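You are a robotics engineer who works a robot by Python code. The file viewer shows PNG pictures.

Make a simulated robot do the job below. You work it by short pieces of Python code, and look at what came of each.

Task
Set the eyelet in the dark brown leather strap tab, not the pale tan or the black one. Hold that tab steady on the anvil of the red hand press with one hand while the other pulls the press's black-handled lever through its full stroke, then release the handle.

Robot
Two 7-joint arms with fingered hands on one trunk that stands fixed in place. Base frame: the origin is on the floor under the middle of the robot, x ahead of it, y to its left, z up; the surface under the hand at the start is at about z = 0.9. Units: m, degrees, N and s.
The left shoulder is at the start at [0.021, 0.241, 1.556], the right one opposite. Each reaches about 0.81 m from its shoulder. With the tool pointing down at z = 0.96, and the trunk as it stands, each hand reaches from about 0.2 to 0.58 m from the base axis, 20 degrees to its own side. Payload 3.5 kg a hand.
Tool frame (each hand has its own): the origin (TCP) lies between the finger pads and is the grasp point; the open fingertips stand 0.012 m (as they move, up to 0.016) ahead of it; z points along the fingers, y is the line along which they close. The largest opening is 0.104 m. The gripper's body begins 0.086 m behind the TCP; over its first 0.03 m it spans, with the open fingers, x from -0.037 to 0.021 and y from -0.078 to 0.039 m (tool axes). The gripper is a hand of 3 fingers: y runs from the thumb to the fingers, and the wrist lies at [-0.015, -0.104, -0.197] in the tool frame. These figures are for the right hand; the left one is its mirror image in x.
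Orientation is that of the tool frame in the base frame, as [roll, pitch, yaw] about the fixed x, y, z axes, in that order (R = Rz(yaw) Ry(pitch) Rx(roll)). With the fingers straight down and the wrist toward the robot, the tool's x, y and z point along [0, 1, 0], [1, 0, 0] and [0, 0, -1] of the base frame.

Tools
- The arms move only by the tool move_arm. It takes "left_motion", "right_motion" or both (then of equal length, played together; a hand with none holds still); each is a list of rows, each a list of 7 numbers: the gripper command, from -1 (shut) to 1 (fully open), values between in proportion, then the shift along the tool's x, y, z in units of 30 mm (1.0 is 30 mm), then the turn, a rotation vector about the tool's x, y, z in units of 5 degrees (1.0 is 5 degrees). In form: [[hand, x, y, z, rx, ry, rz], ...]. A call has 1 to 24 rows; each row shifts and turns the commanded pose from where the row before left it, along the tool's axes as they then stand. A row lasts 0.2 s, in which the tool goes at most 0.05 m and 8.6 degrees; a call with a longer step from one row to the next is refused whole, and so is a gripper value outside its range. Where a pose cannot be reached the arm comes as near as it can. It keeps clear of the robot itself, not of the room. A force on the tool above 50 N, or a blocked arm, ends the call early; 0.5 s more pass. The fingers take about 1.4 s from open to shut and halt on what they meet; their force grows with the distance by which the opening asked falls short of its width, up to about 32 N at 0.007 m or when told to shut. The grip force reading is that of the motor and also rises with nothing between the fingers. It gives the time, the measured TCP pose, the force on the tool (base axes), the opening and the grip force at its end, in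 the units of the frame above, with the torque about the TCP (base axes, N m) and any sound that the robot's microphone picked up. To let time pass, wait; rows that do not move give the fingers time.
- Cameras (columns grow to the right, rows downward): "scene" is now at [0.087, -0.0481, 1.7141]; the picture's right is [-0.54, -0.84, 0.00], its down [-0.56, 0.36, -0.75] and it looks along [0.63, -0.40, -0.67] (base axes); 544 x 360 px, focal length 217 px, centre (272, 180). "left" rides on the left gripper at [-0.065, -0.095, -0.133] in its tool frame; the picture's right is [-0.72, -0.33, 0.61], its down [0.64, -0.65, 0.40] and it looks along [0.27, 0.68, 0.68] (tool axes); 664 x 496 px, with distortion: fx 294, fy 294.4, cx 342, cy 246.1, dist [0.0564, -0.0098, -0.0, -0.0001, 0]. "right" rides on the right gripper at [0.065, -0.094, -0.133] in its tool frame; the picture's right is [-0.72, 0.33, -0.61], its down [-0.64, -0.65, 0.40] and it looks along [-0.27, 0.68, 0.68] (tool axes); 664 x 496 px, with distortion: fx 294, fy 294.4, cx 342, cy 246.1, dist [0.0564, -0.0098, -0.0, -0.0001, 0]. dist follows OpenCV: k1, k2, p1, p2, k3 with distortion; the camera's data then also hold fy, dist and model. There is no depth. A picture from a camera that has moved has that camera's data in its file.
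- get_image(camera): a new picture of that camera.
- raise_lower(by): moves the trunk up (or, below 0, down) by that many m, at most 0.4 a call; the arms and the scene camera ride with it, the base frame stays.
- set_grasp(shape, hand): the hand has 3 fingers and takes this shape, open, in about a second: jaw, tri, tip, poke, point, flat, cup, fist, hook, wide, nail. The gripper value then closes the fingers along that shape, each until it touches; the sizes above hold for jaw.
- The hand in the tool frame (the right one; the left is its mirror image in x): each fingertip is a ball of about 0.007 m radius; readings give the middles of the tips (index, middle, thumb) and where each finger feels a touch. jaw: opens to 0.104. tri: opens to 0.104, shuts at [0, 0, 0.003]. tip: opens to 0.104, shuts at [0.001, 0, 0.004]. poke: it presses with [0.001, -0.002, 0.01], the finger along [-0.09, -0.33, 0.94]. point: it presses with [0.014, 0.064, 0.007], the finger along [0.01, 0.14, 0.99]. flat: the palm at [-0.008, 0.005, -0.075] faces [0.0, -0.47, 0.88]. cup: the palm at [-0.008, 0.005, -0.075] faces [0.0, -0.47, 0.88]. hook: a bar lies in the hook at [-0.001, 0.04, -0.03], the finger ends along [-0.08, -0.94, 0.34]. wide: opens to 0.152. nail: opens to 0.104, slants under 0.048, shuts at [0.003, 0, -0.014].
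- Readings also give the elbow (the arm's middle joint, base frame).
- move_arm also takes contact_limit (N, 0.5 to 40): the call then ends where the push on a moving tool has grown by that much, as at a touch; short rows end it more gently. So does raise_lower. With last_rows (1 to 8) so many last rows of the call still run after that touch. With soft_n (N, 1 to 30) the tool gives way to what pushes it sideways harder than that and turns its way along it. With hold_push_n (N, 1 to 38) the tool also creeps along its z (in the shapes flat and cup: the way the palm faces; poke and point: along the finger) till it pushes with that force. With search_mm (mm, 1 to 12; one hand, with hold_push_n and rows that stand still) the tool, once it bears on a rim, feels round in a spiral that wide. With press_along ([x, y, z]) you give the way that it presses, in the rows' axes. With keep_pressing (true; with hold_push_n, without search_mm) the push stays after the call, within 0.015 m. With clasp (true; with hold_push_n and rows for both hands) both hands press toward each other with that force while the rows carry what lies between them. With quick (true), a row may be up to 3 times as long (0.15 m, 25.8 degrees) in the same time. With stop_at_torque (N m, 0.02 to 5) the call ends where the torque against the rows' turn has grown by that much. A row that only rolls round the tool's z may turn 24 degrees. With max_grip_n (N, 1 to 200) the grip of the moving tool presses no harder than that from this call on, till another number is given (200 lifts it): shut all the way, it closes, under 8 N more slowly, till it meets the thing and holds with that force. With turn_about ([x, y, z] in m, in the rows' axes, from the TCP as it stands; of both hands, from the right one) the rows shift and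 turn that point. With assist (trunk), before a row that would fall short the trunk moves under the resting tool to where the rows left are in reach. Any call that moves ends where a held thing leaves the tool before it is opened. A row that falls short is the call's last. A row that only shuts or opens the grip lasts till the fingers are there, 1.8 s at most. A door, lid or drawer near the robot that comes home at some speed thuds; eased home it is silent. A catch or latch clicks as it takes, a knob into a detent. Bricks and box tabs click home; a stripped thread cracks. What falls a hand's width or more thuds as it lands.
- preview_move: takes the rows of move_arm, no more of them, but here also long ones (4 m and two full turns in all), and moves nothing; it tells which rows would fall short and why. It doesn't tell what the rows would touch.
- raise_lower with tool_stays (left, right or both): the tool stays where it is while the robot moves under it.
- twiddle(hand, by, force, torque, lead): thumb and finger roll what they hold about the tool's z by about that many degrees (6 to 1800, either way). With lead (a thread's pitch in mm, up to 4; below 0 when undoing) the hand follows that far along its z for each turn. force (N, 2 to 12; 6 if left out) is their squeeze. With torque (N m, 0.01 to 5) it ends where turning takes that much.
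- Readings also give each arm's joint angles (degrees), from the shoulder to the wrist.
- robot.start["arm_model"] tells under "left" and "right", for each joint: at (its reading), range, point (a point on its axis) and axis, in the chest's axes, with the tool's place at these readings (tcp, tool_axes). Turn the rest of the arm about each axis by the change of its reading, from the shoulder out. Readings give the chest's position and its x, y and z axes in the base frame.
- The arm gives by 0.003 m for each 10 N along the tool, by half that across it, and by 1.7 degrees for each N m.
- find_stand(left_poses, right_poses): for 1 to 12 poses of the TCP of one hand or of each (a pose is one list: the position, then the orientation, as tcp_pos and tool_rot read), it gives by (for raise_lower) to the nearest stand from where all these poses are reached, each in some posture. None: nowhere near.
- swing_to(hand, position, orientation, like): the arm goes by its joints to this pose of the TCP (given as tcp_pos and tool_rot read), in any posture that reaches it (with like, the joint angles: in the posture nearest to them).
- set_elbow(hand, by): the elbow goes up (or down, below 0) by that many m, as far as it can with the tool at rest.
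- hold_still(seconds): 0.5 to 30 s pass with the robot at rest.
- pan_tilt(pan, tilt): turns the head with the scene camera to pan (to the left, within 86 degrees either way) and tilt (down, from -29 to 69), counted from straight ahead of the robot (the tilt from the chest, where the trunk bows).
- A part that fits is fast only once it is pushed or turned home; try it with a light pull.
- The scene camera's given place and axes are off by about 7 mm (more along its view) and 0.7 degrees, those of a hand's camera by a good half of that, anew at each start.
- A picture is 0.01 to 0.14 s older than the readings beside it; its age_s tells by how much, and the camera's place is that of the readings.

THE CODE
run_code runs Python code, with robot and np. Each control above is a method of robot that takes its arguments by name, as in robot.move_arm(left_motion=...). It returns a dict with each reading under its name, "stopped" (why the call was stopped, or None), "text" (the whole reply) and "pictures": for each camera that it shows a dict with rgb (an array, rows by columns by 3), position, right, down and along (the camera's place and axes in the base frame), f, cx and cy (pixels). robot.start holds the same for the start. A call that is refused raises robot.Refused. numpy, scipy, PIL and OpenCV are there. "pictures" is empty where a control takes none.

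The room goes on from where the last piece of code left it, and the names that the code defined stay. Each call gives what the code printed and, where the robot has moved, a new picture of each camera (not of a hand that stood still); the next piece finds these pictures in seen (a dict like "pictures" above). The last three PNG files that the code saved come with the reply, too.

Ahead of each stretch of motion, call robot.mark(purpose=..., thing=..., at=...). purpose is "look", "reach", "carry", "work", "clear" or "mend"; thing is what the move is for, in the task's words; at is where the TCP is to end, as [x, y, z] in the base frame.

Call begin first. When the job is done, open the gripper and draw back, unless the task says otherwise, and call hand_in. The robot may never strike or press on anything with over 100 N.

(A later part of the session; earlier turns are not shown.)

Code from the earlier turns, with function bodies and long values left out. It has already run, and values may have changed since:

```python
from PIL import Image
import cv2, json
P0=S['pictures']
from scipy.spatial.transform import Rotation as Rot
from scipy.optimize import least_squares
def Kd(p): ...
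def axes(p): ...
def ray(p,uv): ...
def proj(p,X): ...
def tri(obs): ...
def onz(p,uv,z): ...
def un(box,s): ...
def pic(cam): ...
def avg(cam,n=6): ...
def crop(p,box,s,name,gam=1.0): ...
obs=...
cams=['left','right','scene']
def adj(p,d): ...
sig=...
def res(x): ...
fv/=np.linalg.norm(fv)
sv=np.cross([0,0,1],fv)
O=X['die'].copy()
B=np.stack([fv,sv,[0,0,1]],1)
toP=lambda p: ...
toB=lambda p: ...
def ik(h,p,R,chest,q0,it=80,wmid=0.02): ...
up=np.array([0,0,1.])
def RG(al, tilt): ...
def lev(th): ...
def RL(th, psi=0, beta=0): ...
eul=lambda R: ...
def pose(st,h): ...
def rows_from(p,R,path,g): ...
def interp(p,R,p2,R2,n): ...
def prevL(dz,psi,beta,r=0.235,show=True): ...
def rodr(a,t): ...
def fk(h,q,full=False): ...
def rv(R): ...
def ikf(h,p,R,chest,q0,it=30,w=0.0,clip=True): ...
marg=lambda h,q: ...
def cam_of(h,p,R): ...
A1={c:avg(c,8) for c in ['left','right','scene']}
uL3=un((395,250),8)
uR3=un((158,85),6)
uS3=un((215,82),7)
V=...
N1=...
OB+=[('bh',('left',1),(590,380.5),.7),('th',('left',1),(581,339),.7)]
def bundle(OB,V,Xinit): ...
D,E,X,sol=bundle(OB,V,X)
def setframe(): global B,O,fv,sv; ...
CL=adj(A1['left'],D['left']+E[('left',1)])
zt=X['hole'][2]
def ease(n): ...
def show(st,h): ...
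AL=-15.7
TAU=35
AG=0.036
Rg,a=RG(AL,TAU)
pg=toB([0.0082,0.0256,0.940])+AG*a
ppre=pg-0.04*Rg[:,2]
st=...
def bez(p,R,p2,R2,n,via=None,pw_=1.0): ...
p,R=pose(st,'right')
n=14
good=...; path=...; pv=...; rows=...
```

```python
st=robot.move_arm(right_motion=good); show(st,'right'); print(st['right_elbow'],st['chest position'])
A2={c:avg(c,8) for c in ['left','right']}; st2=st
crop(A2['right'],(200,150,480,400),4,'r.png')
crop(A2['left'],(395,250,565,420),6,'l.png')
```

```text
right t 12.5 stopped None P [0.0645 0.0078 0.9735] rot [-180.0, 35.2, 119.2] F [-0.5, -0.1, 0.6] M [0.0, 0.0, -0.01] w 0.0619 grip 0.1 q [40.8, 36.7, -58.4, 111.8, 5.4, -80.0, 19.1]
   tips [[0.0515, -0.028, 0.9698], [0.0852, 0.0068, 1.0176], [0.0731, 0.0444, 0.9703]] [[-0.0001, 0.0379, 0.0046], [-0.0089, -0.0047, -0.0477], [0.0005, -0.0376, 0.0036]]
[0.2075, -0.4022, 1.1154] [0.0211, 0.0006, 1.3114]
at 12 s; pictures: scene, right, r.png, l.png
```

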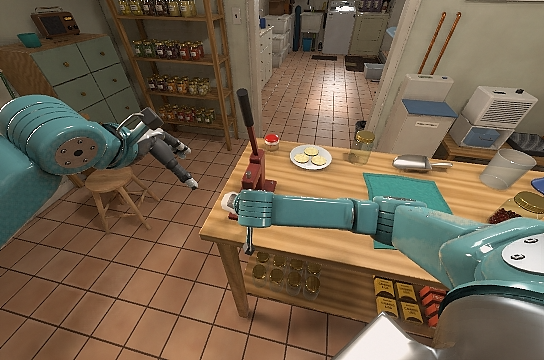

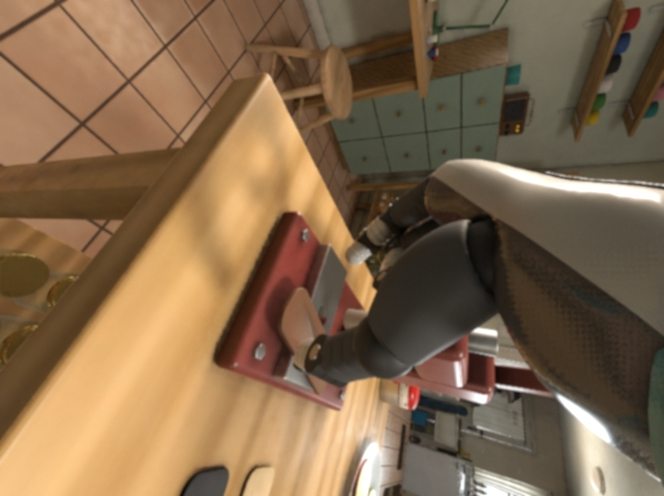

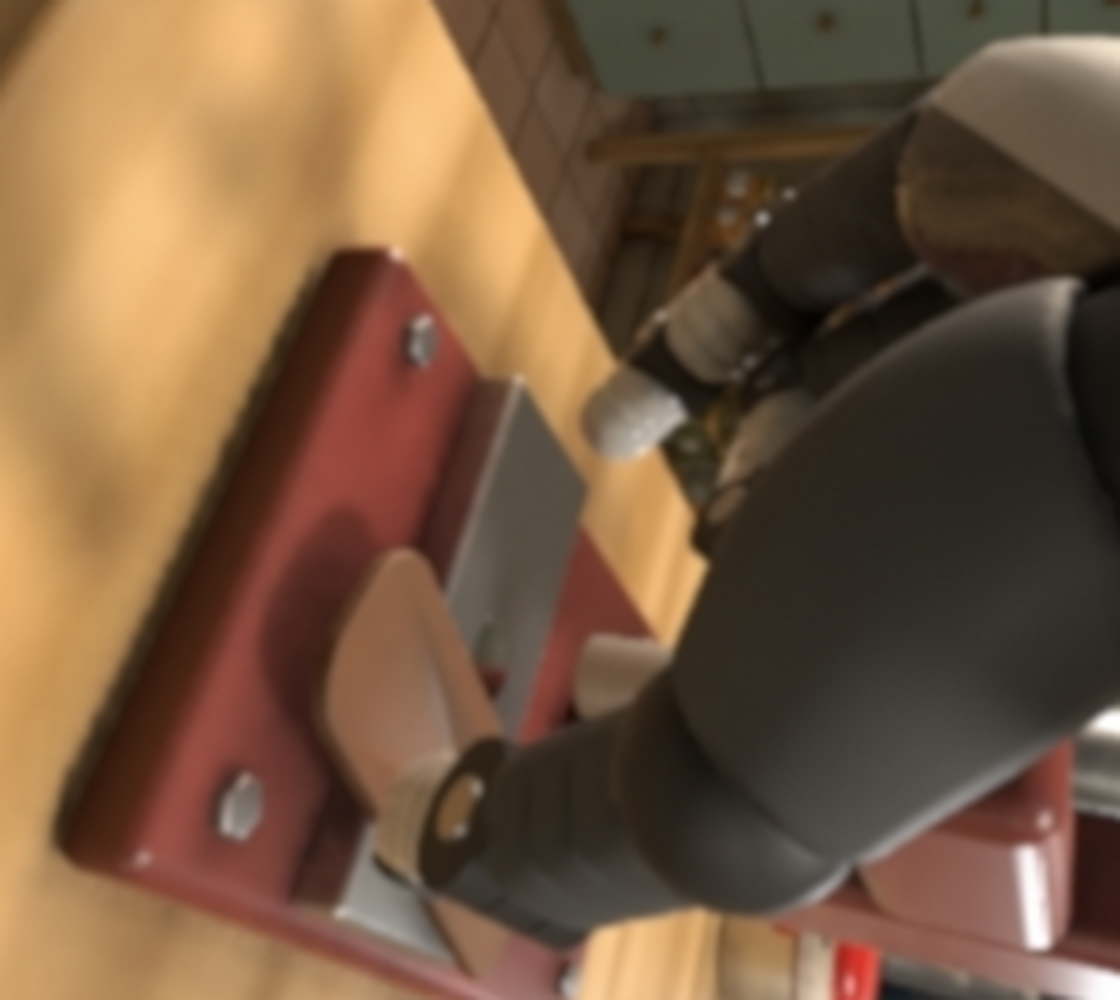

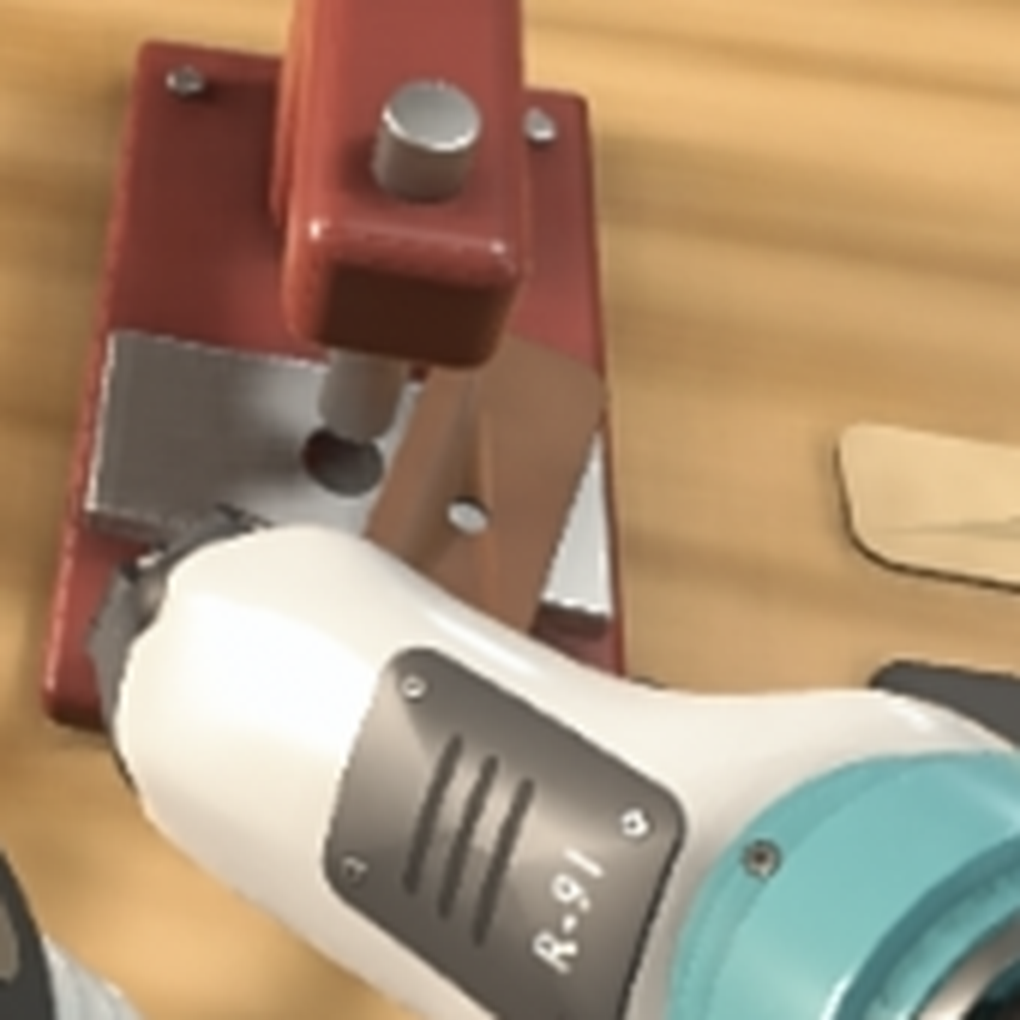

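```python
uR4=un((200,150),4)
V[('right',2)]=A2['right']
OB+=[(k,('right',2),uR4(*q),.6) for k,q in{'boltFR':(241,806),'boltFL':(422,340),'anvFL':(519,379),'anvFR':(338,913)}.items()]
D,E,X,sol=bundle(OB,V,X); print(sol.cost); setframe()
for c in cams: print(c,D[c][:3],np.degrees(D[c][3:]))
for n in sorted(X): print(n,toP(X[n]))
CR=adj(A2['right'],D['right']+E[('right',2)]); CL=adj(A1['left'],D['left']+E[('left',1)])
def tab_outline(c,al,z,L=0.051,W=0.018,r=0.011):
    pts=[]
    for k,(sa,sb) in enumerate([(1,1),(-1,1),(-1,-1),(1,-1)]):
        for t in np.radians(np.linspace(0,90,5)+90*k): pts.append([sa*(L-r)+r*np.cos(t),sb*(W-r)+r*np.sin(t)])
    pts=np.array(pts)@Rot.from_euler('z',al,degrees=True).as_matrix()[:2,:2].T+c
    return np.array([toB([x,y,z]) for x,y in pts])
def overlay(P,C,box,s,name,polys=(),balls=(),gam=1.0):
    crop(P,box,s,name,gam); im=np.array(Image.open(name))
    f=lambda X:((proj(C,X)+0.5-box[:2])*s)
    for pl,col in polys: cv2.polylines(im,[f(pl).round().astype(np.int32)],True,col,1,cv2.LINE_AA)
    for c,r,col in balls:
        rr=r/((c-C['position'])@C['along'])*C['f']*s
        cv2.circle(im,tuple(f(c)[0].round().astype(int).tolist()),int(rr),col,1,cv2.LINE_AA)
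    Image.fromarray(im).save(name)
za=X['anvFR'][2]; hc=toP(X['hole'])[:2]
anv=np.array([toB([x,y,za]) for x,y in[(.024,.054),(.024,-.054),(-.024,-.054),(-.024,.054)]])
p,R=pose(st,'right')
overlay(A2['right'],CR,(250,220,390,400),6,'r.png',[(anv,(0,255,0)),(tab_outline(hc,AL,za+0.003),(0,0,255))],[(p+R@np.array(t),0.007,(255,255,0)) for t in st['right_fingertips']])
overlay(A1['left'],CL,(395,250,515,400),8,'l.png',[(anv,(0,255,0)),(tab_outline(hc,AL,za+0.003),(0,0,255))],[(toB([0,0,za]),0.008,(255,255,0))])
crop(A2['right'],(265,275,335,365),12,'r2.png',0.8)
```

```text
21.730437877083773
[-0.7079  0.7063  0.    ] [ 0.5596 -0.2491  0.    ]
left [-0.0003 -0.0005  0.0042] [0.1209 0.1023 0.0104]
right [-0.0004  0.003  -0.0004] [-0.2385 -0.4656 -0.3408]
scene [ 0.0002  0.0006 -0.0009] [-0.5306  0.1726  0.2105]
anvBR [-0.0249  0.0541  0.9292]
anvFL [ 0.0239 -0.0543  0.9293]
anvFR [0.0238 0.0543 0.9292]
bh [0.0202 0.1604 0.9046]
boltBR [-0.116   0.0449  0.9212]
boltFL [ 0.0496 -0.0457  0.921 ]
boltFR [0.0497 0.0449 0.9212]
die [0.    0.    0.931]
handbot [-0.0412  0.0031  1.1917]
handtop [-0.0058  0.0029  1.2897]
hole [0.0083 0.0258 0.9348]
leverbase [-0.0911 -0.0003  1.0588]
ramtop [0.     0.0001 1.0576]
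th [-0.0349  0.1611  0.9047]
at 12 s; pictures: r.png, l.png, r2.png
```

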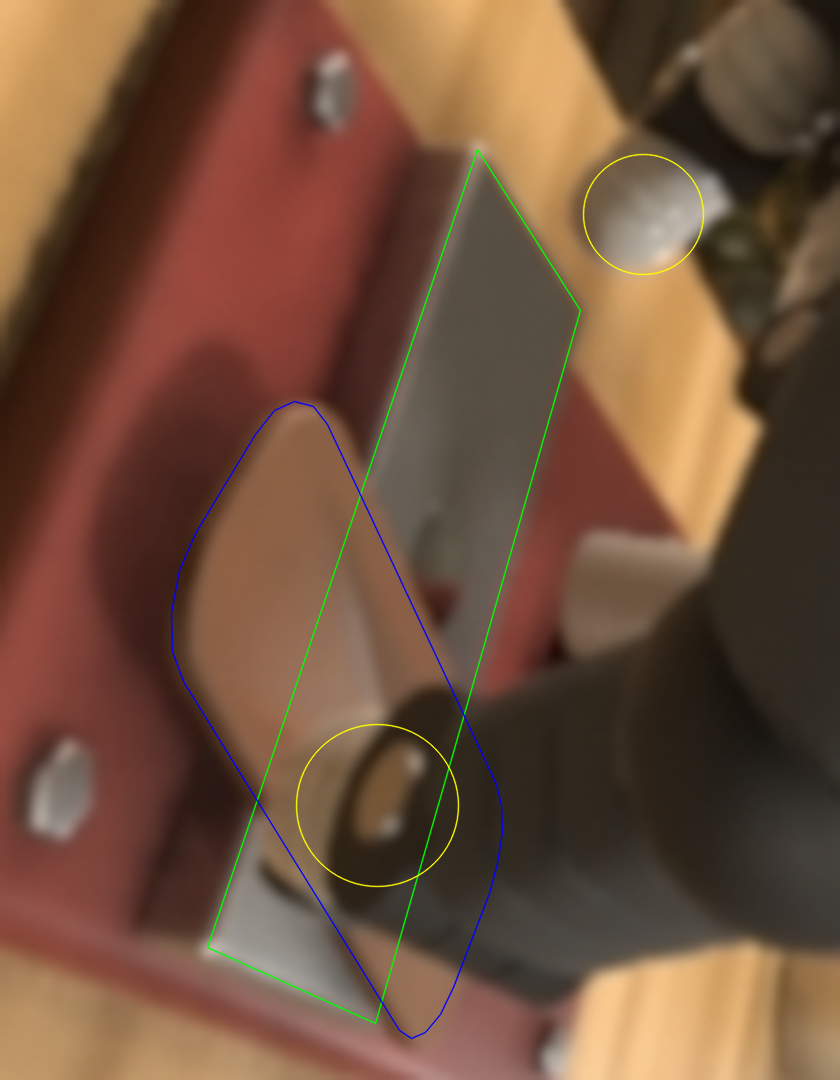

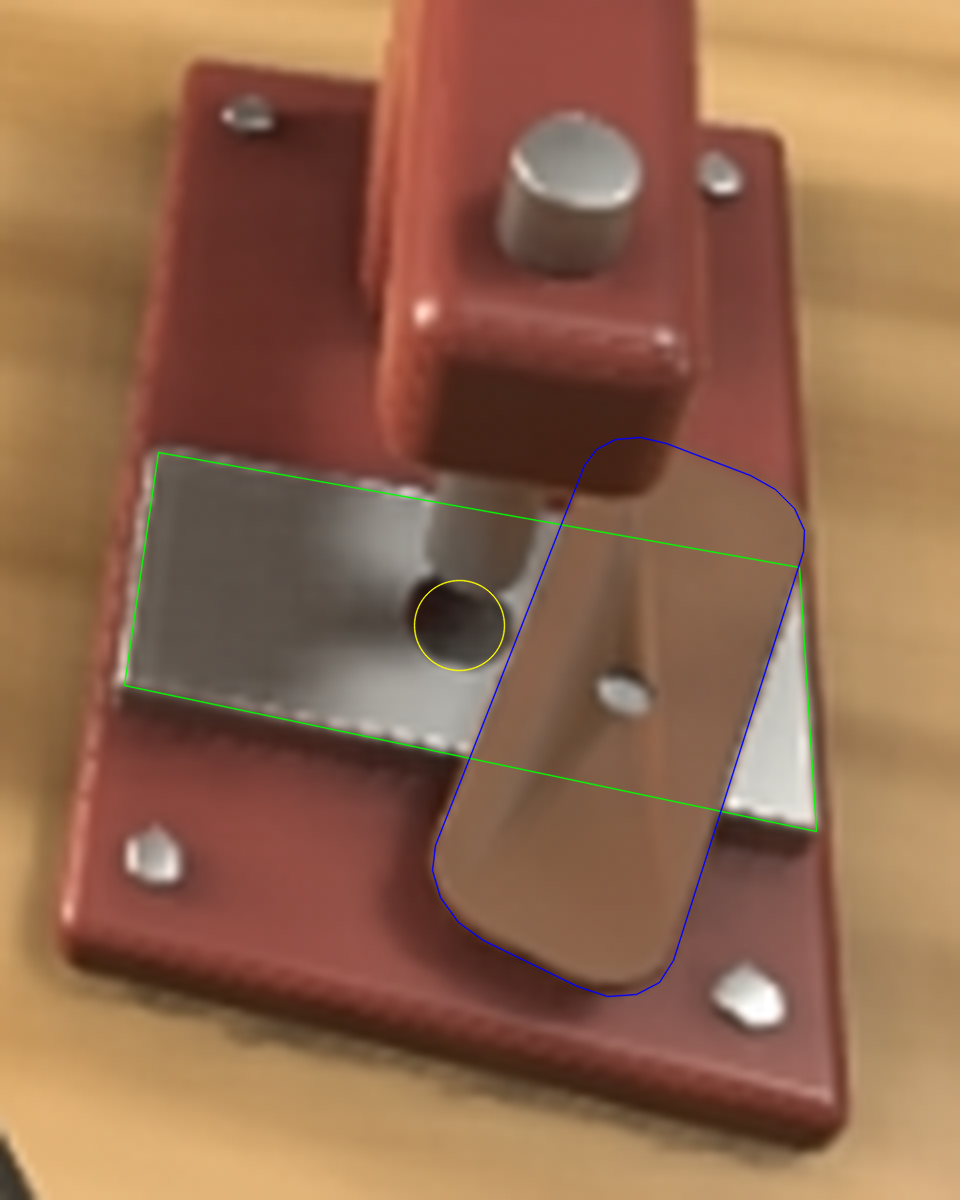

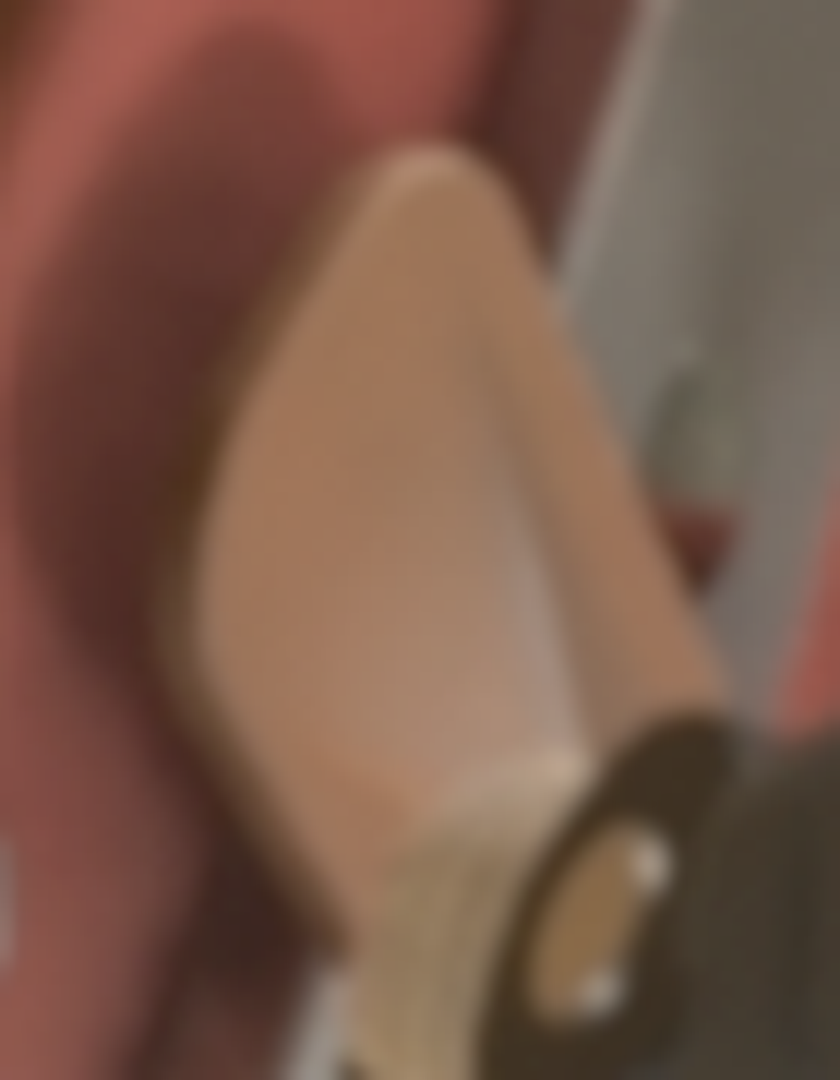

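```python
Rg,a=RG(AL,TAU); pg=toB([hc[0],hc[1],0.9380])+0.0376*a
p,R=pose(st,'right'); n=6
rows=rows_from(p,R,bez(p,R,pg,Rg,n),np.linspace(0.1,-0.02,n))
robot.mark(purpose="reach",thing="the dark brown leather strap tab",at=[float(v) for v in pg])
st=robot.move_arm(right_motion=rows,contact_limit=4); show(st,'right')
A3={'right':avg('right',6)}
CR=adj(A3['right'],D['right']); p,R=pose(st,'right')
overlay(A3['right'],CR,(270,200,430,380),6,'r.png',[(anv,(0,255,0)),(tab_outline(hc,AL,za+0.004,L=0.05),(0,0,255))],[(p+R@np.array(t),0.007,(255,255,0)) for t in st['right_fingertips']],0.8)
```

```text
right t 14.7 stopped None P [0.0447 0.0171 0.9356] rot [-180.0, 35.1, 119.3] F [-0.4, 0.2, -0.8] M [-0.01, 0.01, 0.03] w 0.0504 grip 0.0 q [38.1, 38.3, -59.3, 105.6, 3.3, -71.2, 20.7]
   tips [[0.0337, -0.013, 0.9322], [0.0654, 0.0162, 0.9797], [0.0513, 0.0498, 0.933]] [[0.0, 0.032, 0.0041], [-0.0089, -0.0047, -0.0477], [-0.0006, -0.0332, 0.0036]]
at 15 s; pictures: scene, right, r.png
```

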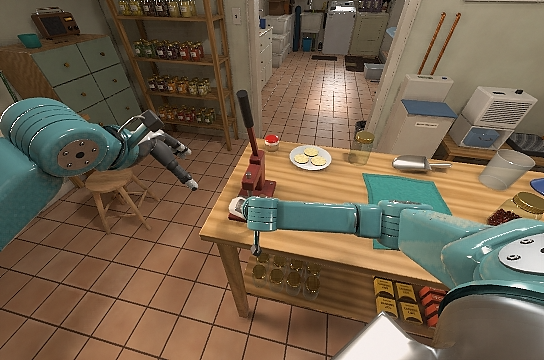

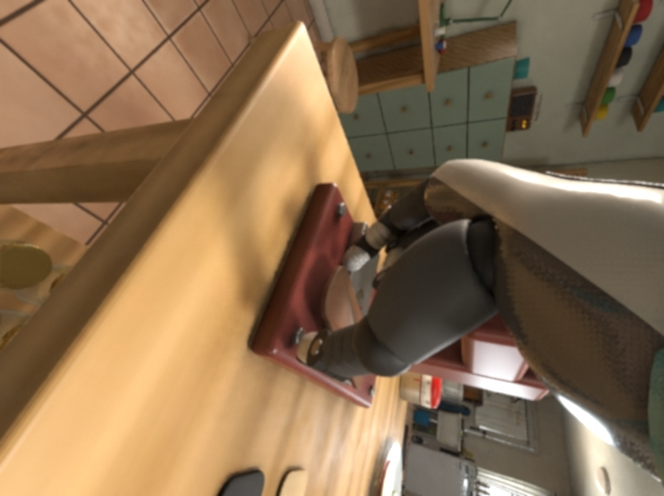

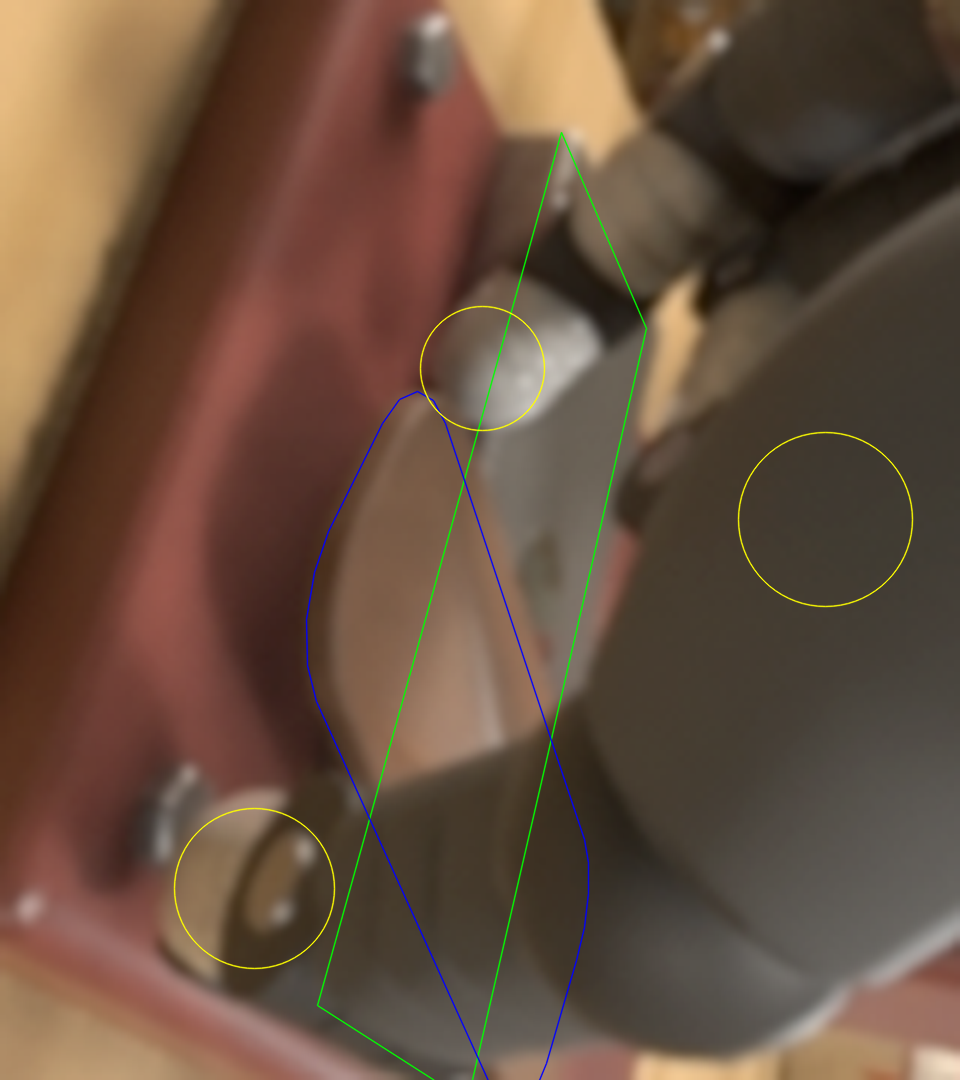

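```python
p,R=pose(st,'right')
rows=rows_from(p,R,[(p+B@np.array([-0.0005,-0.0017,0.0016]),R)],-0.06)+[[-1,0,0,0,0,0,0]]
st=robot.move_arm(right_motion=rows,max_grip_n=7); show(st,'right'); print(st['text'])
A4={c:avg(c,6) for c in['right','left']}; st4=st
CR=adj(A4['right'],D['right']); p,R=pose(st,'right')
overlay(A4['right'],CR,(270,200,430,380),6,'r.png',[(anv,(0,255,0)),(tab_outline(hc,AL,za+0.004,L=0.05),(0,0,255))],[(p+R@np.array(t),0.007,(255,255,0)) for t in st['right_fingertips']],0.8)
CL=adj(A4['left'],D['left']+E[('left',1)])
overlay(A4['left'],CL,(395,250,515,400),8,'l.png',[(anv,(0,255,0)),(tab_outline(hc,AL,za+0.003),(0,0,255))],[(toB([0,0,za]),0.008,(255,255,0))]+[(p+R@np.array(t),0.007,(255,255,0)) for t in st['right_fingertips']])
```

```text
right t 16.4 stopped None P [0.044  0.0148 0.9377] rot [-180.0, 35.1, 119.3] F [-0.2, 0.5, 0.4] M [0.01, 0.03, 0.01] w 0.0319 grip 7.4 q [38.5, 38.0, -59.2, 105.3, 3.6, -71.3, 20.4]
   tips [[0.0362, -0.0061, 0.9339], [0.0662, 0.013, 0.9838], [0.049, 0.0384, 0.9359]] [[0.0007, 0.0223, 0.0042], [-0.0086, -0.0043, -0.0503], [-0.0003, -0.024, 0.0024]]
t: 16.4
left_tcp_pos: [0.5125, -0.0923, 1.1799]
left_tool_rot: [179.8, 32.0, 81.0]
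left_wrist_force: [-0.7, 0.4, 1.1]
left_moment: [-0.02, -0.03, 0.04]
left_width: 0.1035
left_grip_force: 0.1
left_shape: jaw
left_fingertips: [[-0.0056, 0.0584, 0.0034], [0.011, 0.0587, 0.004], [-0.0003, -0.0588, 0.0021]]
left_joint angles: [73.1, 11.2, -59.6, 94.4, 48.2, -73.8, 73.1]
left_elbow: [0.3276, 0.2756, 1.2267]
right_tcp_pos: [0.518, -0.2285, 0.9377]
right_tool_rot: [-180.0, 35.1, 119.3]
right_wrist_force: [-0.2, 0.5, 0.4]
right_moment: [0.01, 0.03, 0.01]
right_width: 0.0319
right_grip_force: 7.4
right_shape: tip
right_fingertips: [[0.0007, 0.0223, 0.0042], [-0.0086, -0.0043, -0.0503], [-0.0003, -0.024, 0.0024]]
right_touch: [[0.001, 0.0173, 0.0061], -, [0.0011, -0.0196, 0.0053]]
right_joint angles: [38.5, 38.0, -59.2, 105.3, 3.6, -71.3, 20.4]
right_elbow: [0.1993, -0.4083, 1.1141]
right joints allow a turn about the tool's z of: [170.0, -190.0]
trunk travel left (down, up): [-0.41, 0.344]
chest position: [0.0202, 0.0005, 1.3165]
chest axes: [[0.9984, 0.0, -0.0566], [0.0, 1.0, 0.0], [0.0566, 0.0, 0.9984]]
head pan, tilt: [-32.4, 41.8]
at 16 s; pictures: scene, right, r.png, l.png
```

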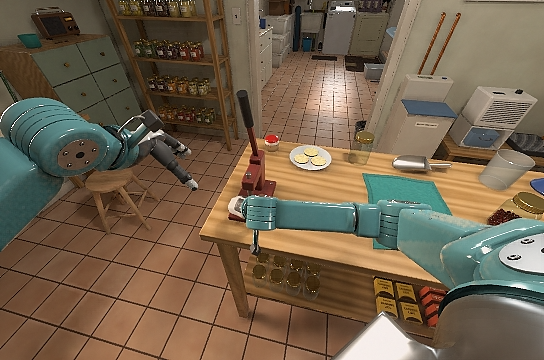

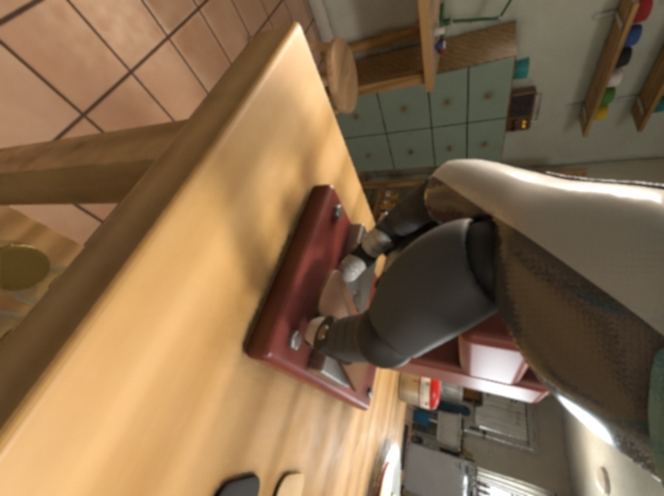

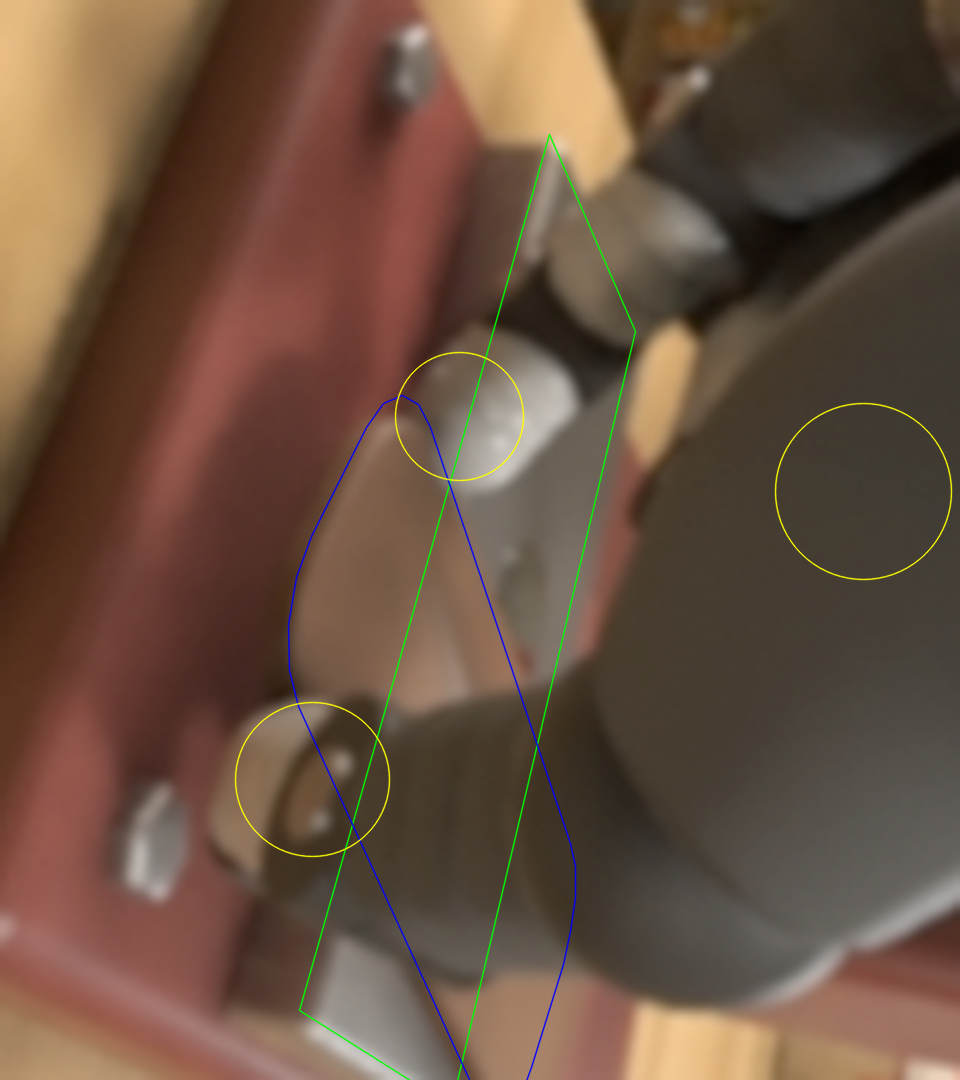

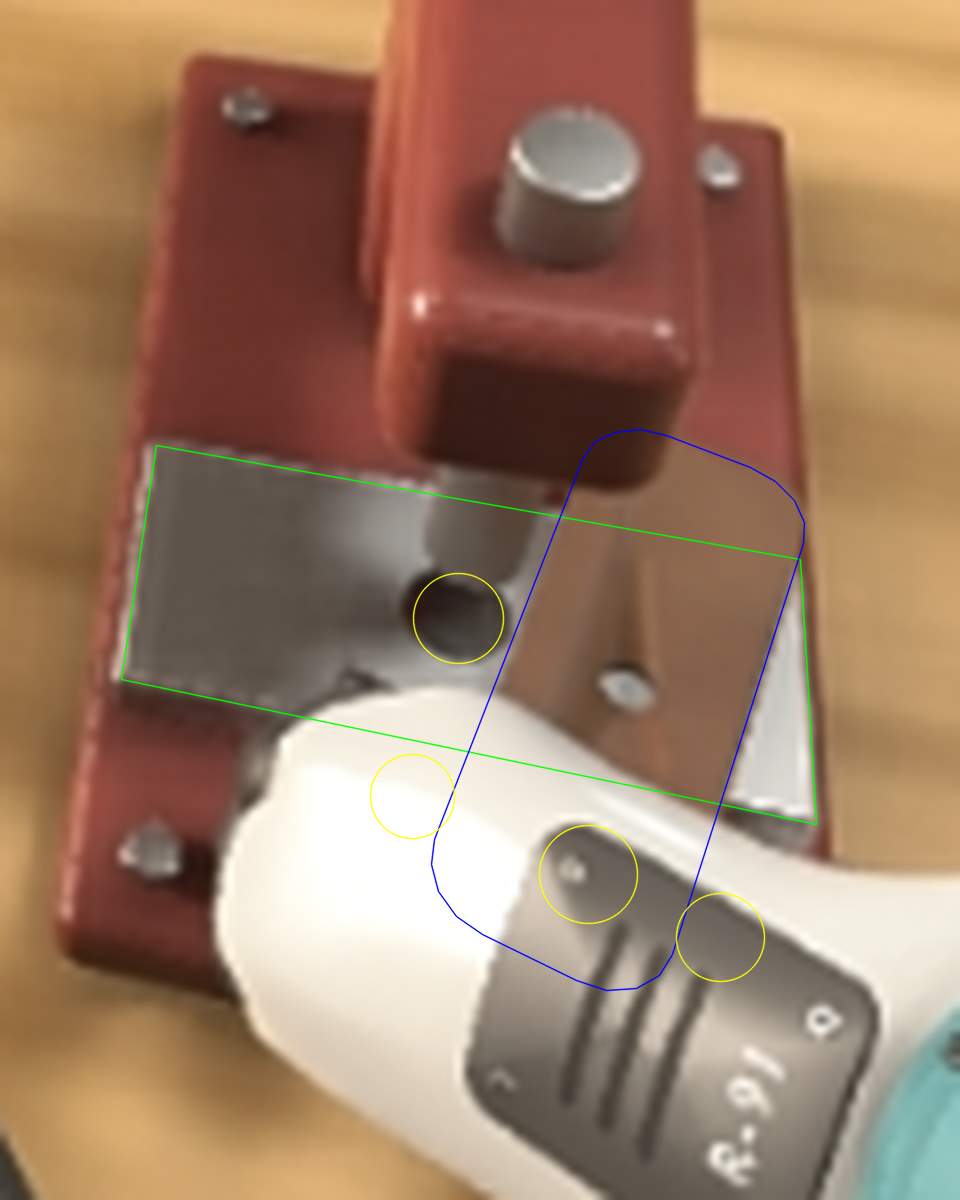

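```python
def ctr(P,uv,r,fn):
    im=P['rgb'].astype(float); u0,v0=uv
    for _ in range(4):
        vv,uu=np.mgrid[int(v0-r-1):int(v0+r+2),int(u0-r-1):int(u0+r+2)]
        w=np.clip(fn(im[vv,uu]),0,None)*((uu-u0)**2+(vv-v0)**2<=r*r); u0,v0=(w*uu).sum()/w.sum(),(w*vv).sum()/w.sum()
    return u0,v0
hole=onz(CL,uL3(628,685),0.9335); dieP=onz(CL,uL3(457,616),0.930); print(toP(hole),toP(dieP))
p,R=pose(st,'right'); hole_t=R.T@(hole-p); print(hole_t)
ALF=80; n=17; path=[]
lift=0.0065
path.append((p+up*lift*0.6,R))
for u in ease(n):
    Ru=Rot.from_euler('z',(ALF-AL)*u,degrees=True).as_matrix()@R
    h=hole+(np.r_[dieP[:2],hole[2]]-hole)*u+up*lift
    path.append((h-Ru@hole_t,Ru))
rows=rows_from(p,R,path,-1)
pv=robot.preview_move(right_motion=rows); print(pv['text'])
if 'every row' in pv['text']:
    robot.mark(purpose="carry",thing="the dark brown leather strap tab",at=[float(v) for v in path[-1][0]])
    st=robot.move_arm(right_motion=rows); show(st,'right'); print(st.get('right_touch'),toP(path[-1][0]))
    A5={c:avg(c,6) for c in['right','left']}; st5=st
    CR=adj(A5['right'],D['right']); p,R=pose(st,'right')
    overlay(A5['right'],CR,(270,200,430,380),6,'r.png',[(anv,(0,255,0)),(tab_outline(np.zeros(2),ALF,za+0.004+lift,L=0.05),(0,0,255))],[(p+R@np.array(t),0.007,(255,255,0)) for t in st['right_fingertips']],0.8)
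    CL=adj(A5['left'],D['left']+E[('left',1)])
    overlay(A5['left'],CL,(395,250,515,400),8,'l.png',[(anv,(0,255,0)),(tab_outline(np.zeros(2),ALF,za+0.003+lift),(0,0,255))],[(toB([0,0,za+0.003+lift]),0.004,(255,255,0))]+[(p+R@np.array(t),0.007,(255,255,0)) for t in st['right_fingertips']])
```

```text
[0.0087 0.0263 0.9335] [ 0.     -0.0002  0.93  ]
[-0.028  -0.0014  0.0248]
every row is in reach
right fingertips at the last pose, as now bent (base frame): [[0.517, -0.25, 0.941], [0.512, -0.285, 0.991], [0.543, -0.288, 0.942]]
right t 20.5 stopped stopped in row 18 (right hand): the held thing left the tool; the commanded pose is now the measured one P [0.0116 0.0382 0.9445] rot [179.1, 35.2, -149.1] F [0.1, 0.1, -0.5] M [0.04, -0.01, 0.03] w 0.0173 grip 6.9 q [58.8, 48.0, -69.9, 63.2, 125.1, -65.4, -139.1]
   tips [[0.0202, 0.0354, 0.9426], [0.0152, 0.0646, 0.9974], [0.0024, 0.0401, 0.9427]] [[0.0006, 0.009, 0.0021], [-0.0089, -0.0021, -0.0585], [0.0007, -0.0094, 0.0016]]
None [0.0079 0.0361 0.9442]
at 21 s; pictures: scene, right, r.png, l.png
```

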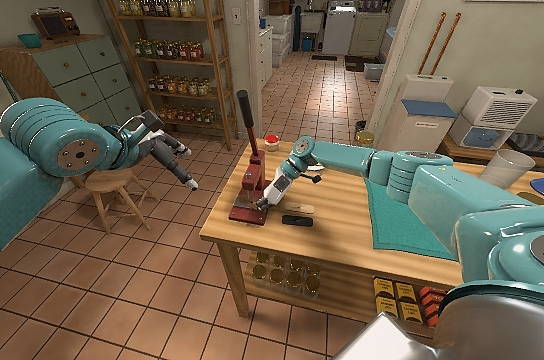

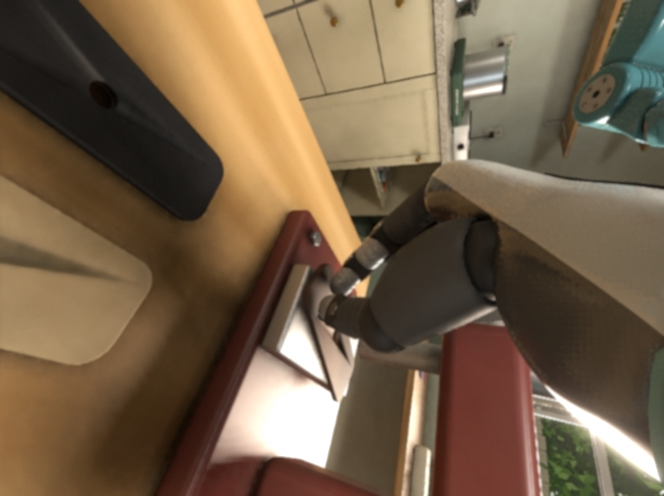

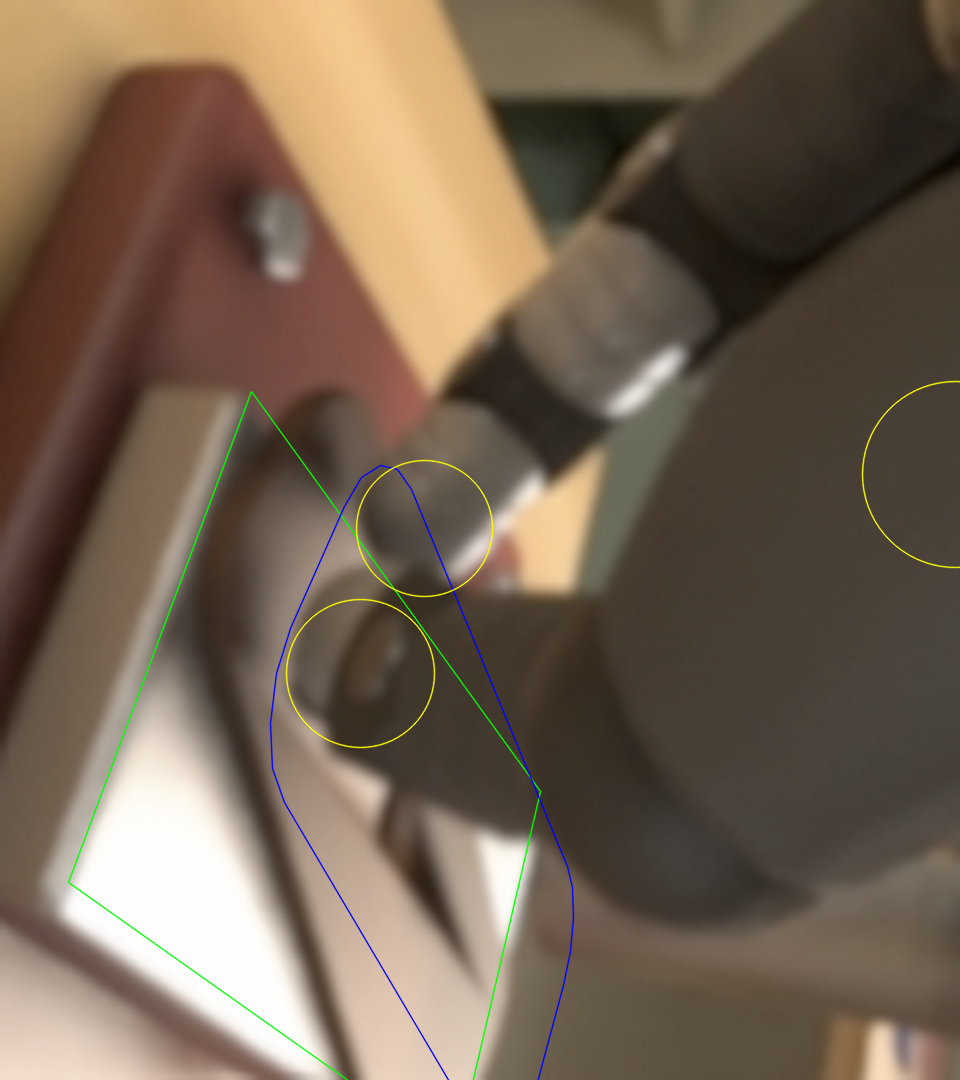

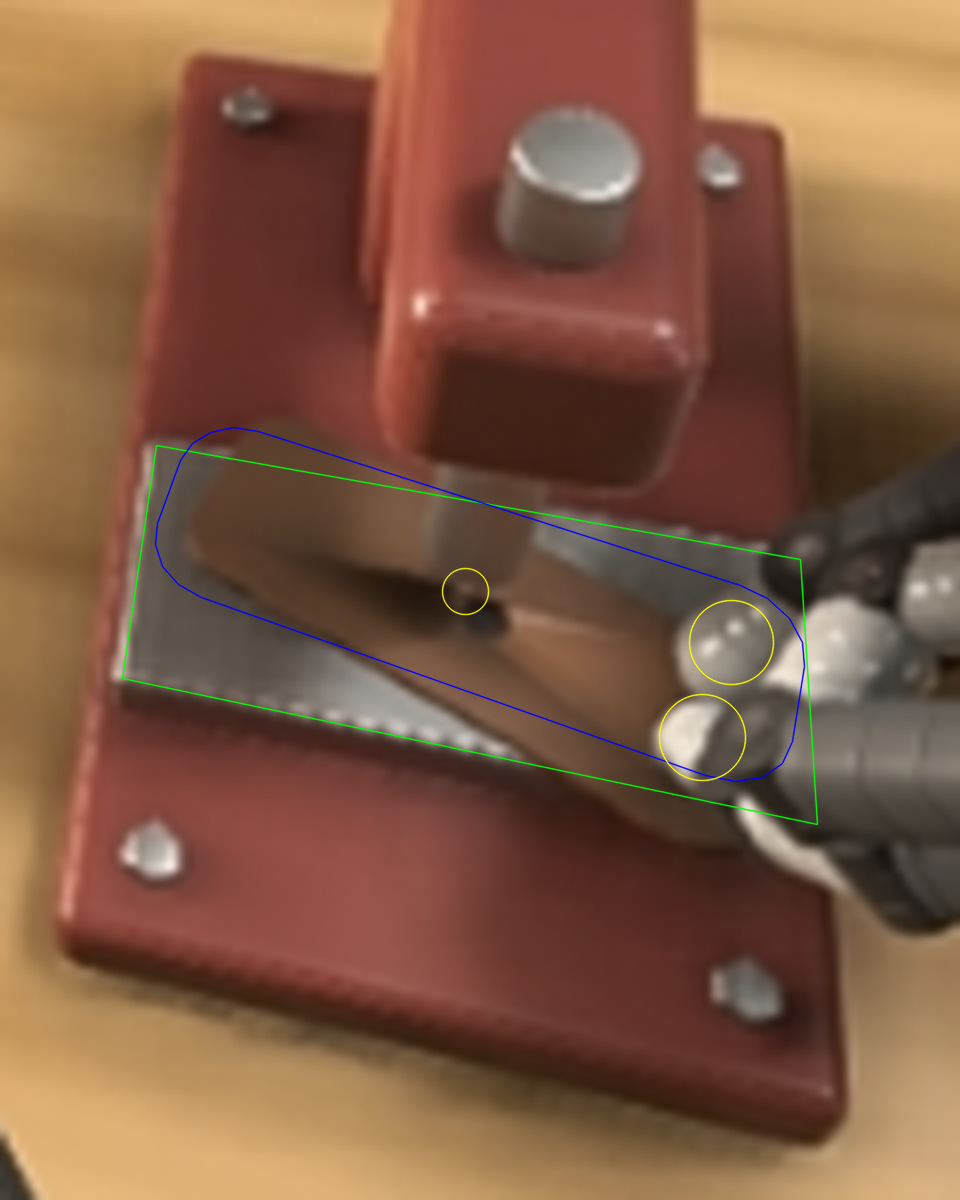

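```python
r=robot.get_image(camera='left'); print({k:v for k,v in r.items() if k!='pictures'})
A5={c:avg(c,12) for c in['right','left']}
CL=adj(A5['left'],D['left']+E[('left',1)])
print(A5['left']['position'],A4['left']['position'],A5['left']['along'],A4['left']['along'])
crop(A5['left'],(432,310,482,345),20,'l.png',0.6)
crop(A4['left'],(432,310,482,345),20,'l0.png',0.6)
crop(A5['right'],(290,250,380,410),7,'r.png',0.8)
```

```text
{'stopped': None, 'text': 'taken', 'taken': ''}
[ 0.422  -0.0634  1.326 ] [ 0.4219 -0.0635  1.326 ] [ 0.6565 -0.2372 -0.716 ] [ 0.6566 -0.2372 -0.7159]
at 21 s; pictures: l.png, l0.png, r.png
```

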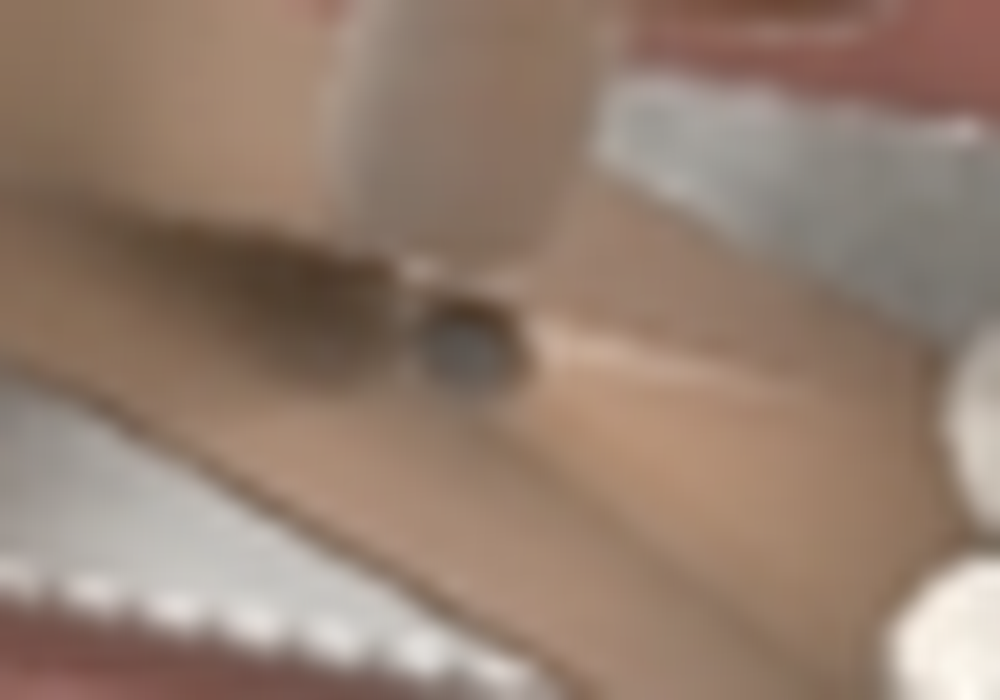

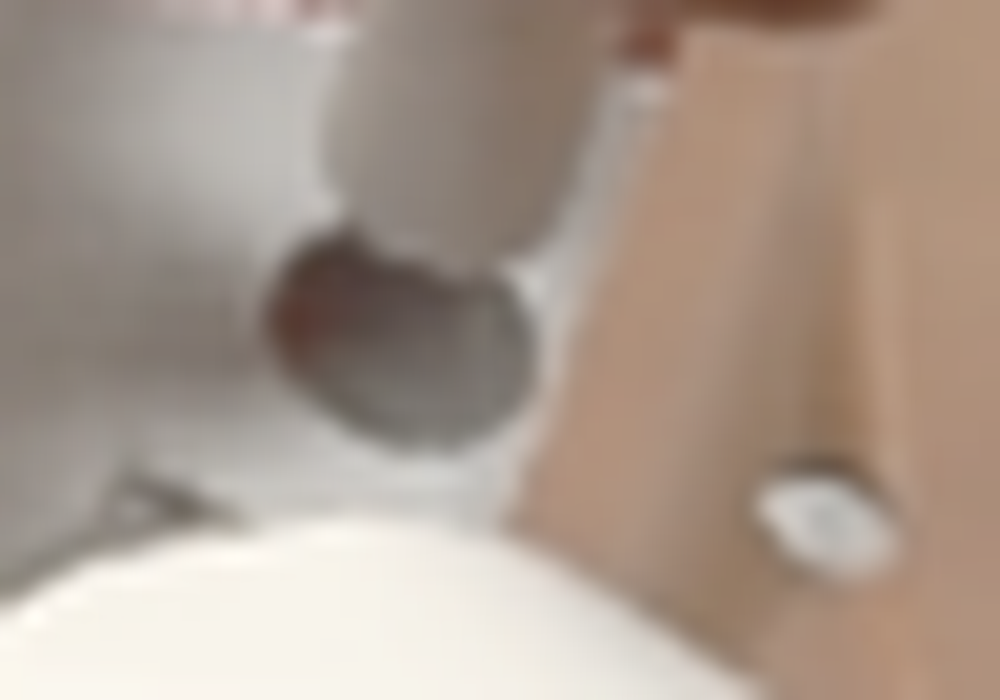

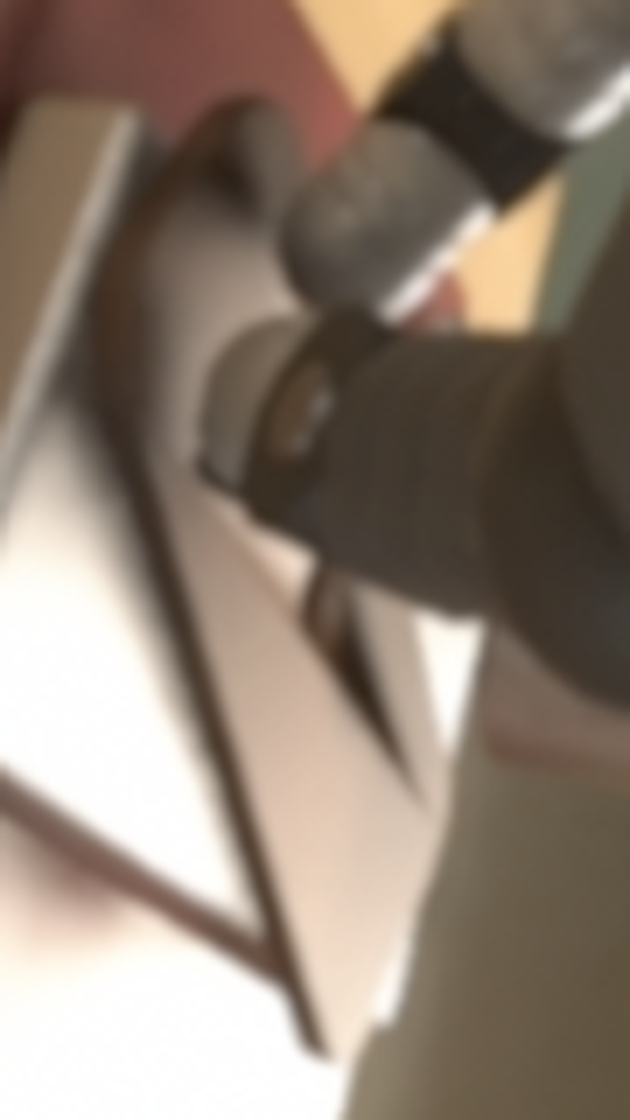

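```python
u20=un((432,310),20)
dieP=toP(onz(CL,u20(401,336),0.930)); hP=toP(onz(CL,u20(465,350),0.9314)); print(dieP,hP,hP-dieP)
e=[toP(onz(CL,u20(*q),z)) for q,z in[((75,398),.9313),((520,655),.9313),((600,165),.9327),((940,345),.9327)]]
for i in(0,2):
    d=e[i+1]-e[i]; d/=np.linalg.norm(d); b=np.cross(up,d); print(np.degrees(np.arctan2(d[1],d[0])),(e[i]-dieP)@b,(hP-dieP)@b)
print('ram tip', [toP(onz(CL,u20(452,160),z)).round(4) for z in(0.948,0.951,0.954)])
p,R=pose(st,'right')
overlay(A5['left'],CL,(395,280,515,380),9,'l.png',[(tab_outline(hP[:2],66,0.9327,L=0.0505,r=0.012),(0,0,255))],[(toB([0,0,0.9314]),0.004,(255,255,0))],0.7)
```

```text
[-0.0002 -0.0004  0.93  ] [0.0007 0.0036 0.9314] [0.0009 0.004  0.0014]
67.13413013302704 -0.017591026262192427 0.0006912030079092911
66.93201163888087 0.01826095604482617 0.0007054706591463575
ram tip [array([-0.0038,  0.0007,  0.948 ]), array([-0.002 ,  0.0004,  0.951 ]), array([-0.0002,  0.0001,  0.954 ])]
at 21 s; pictures: l.png
```

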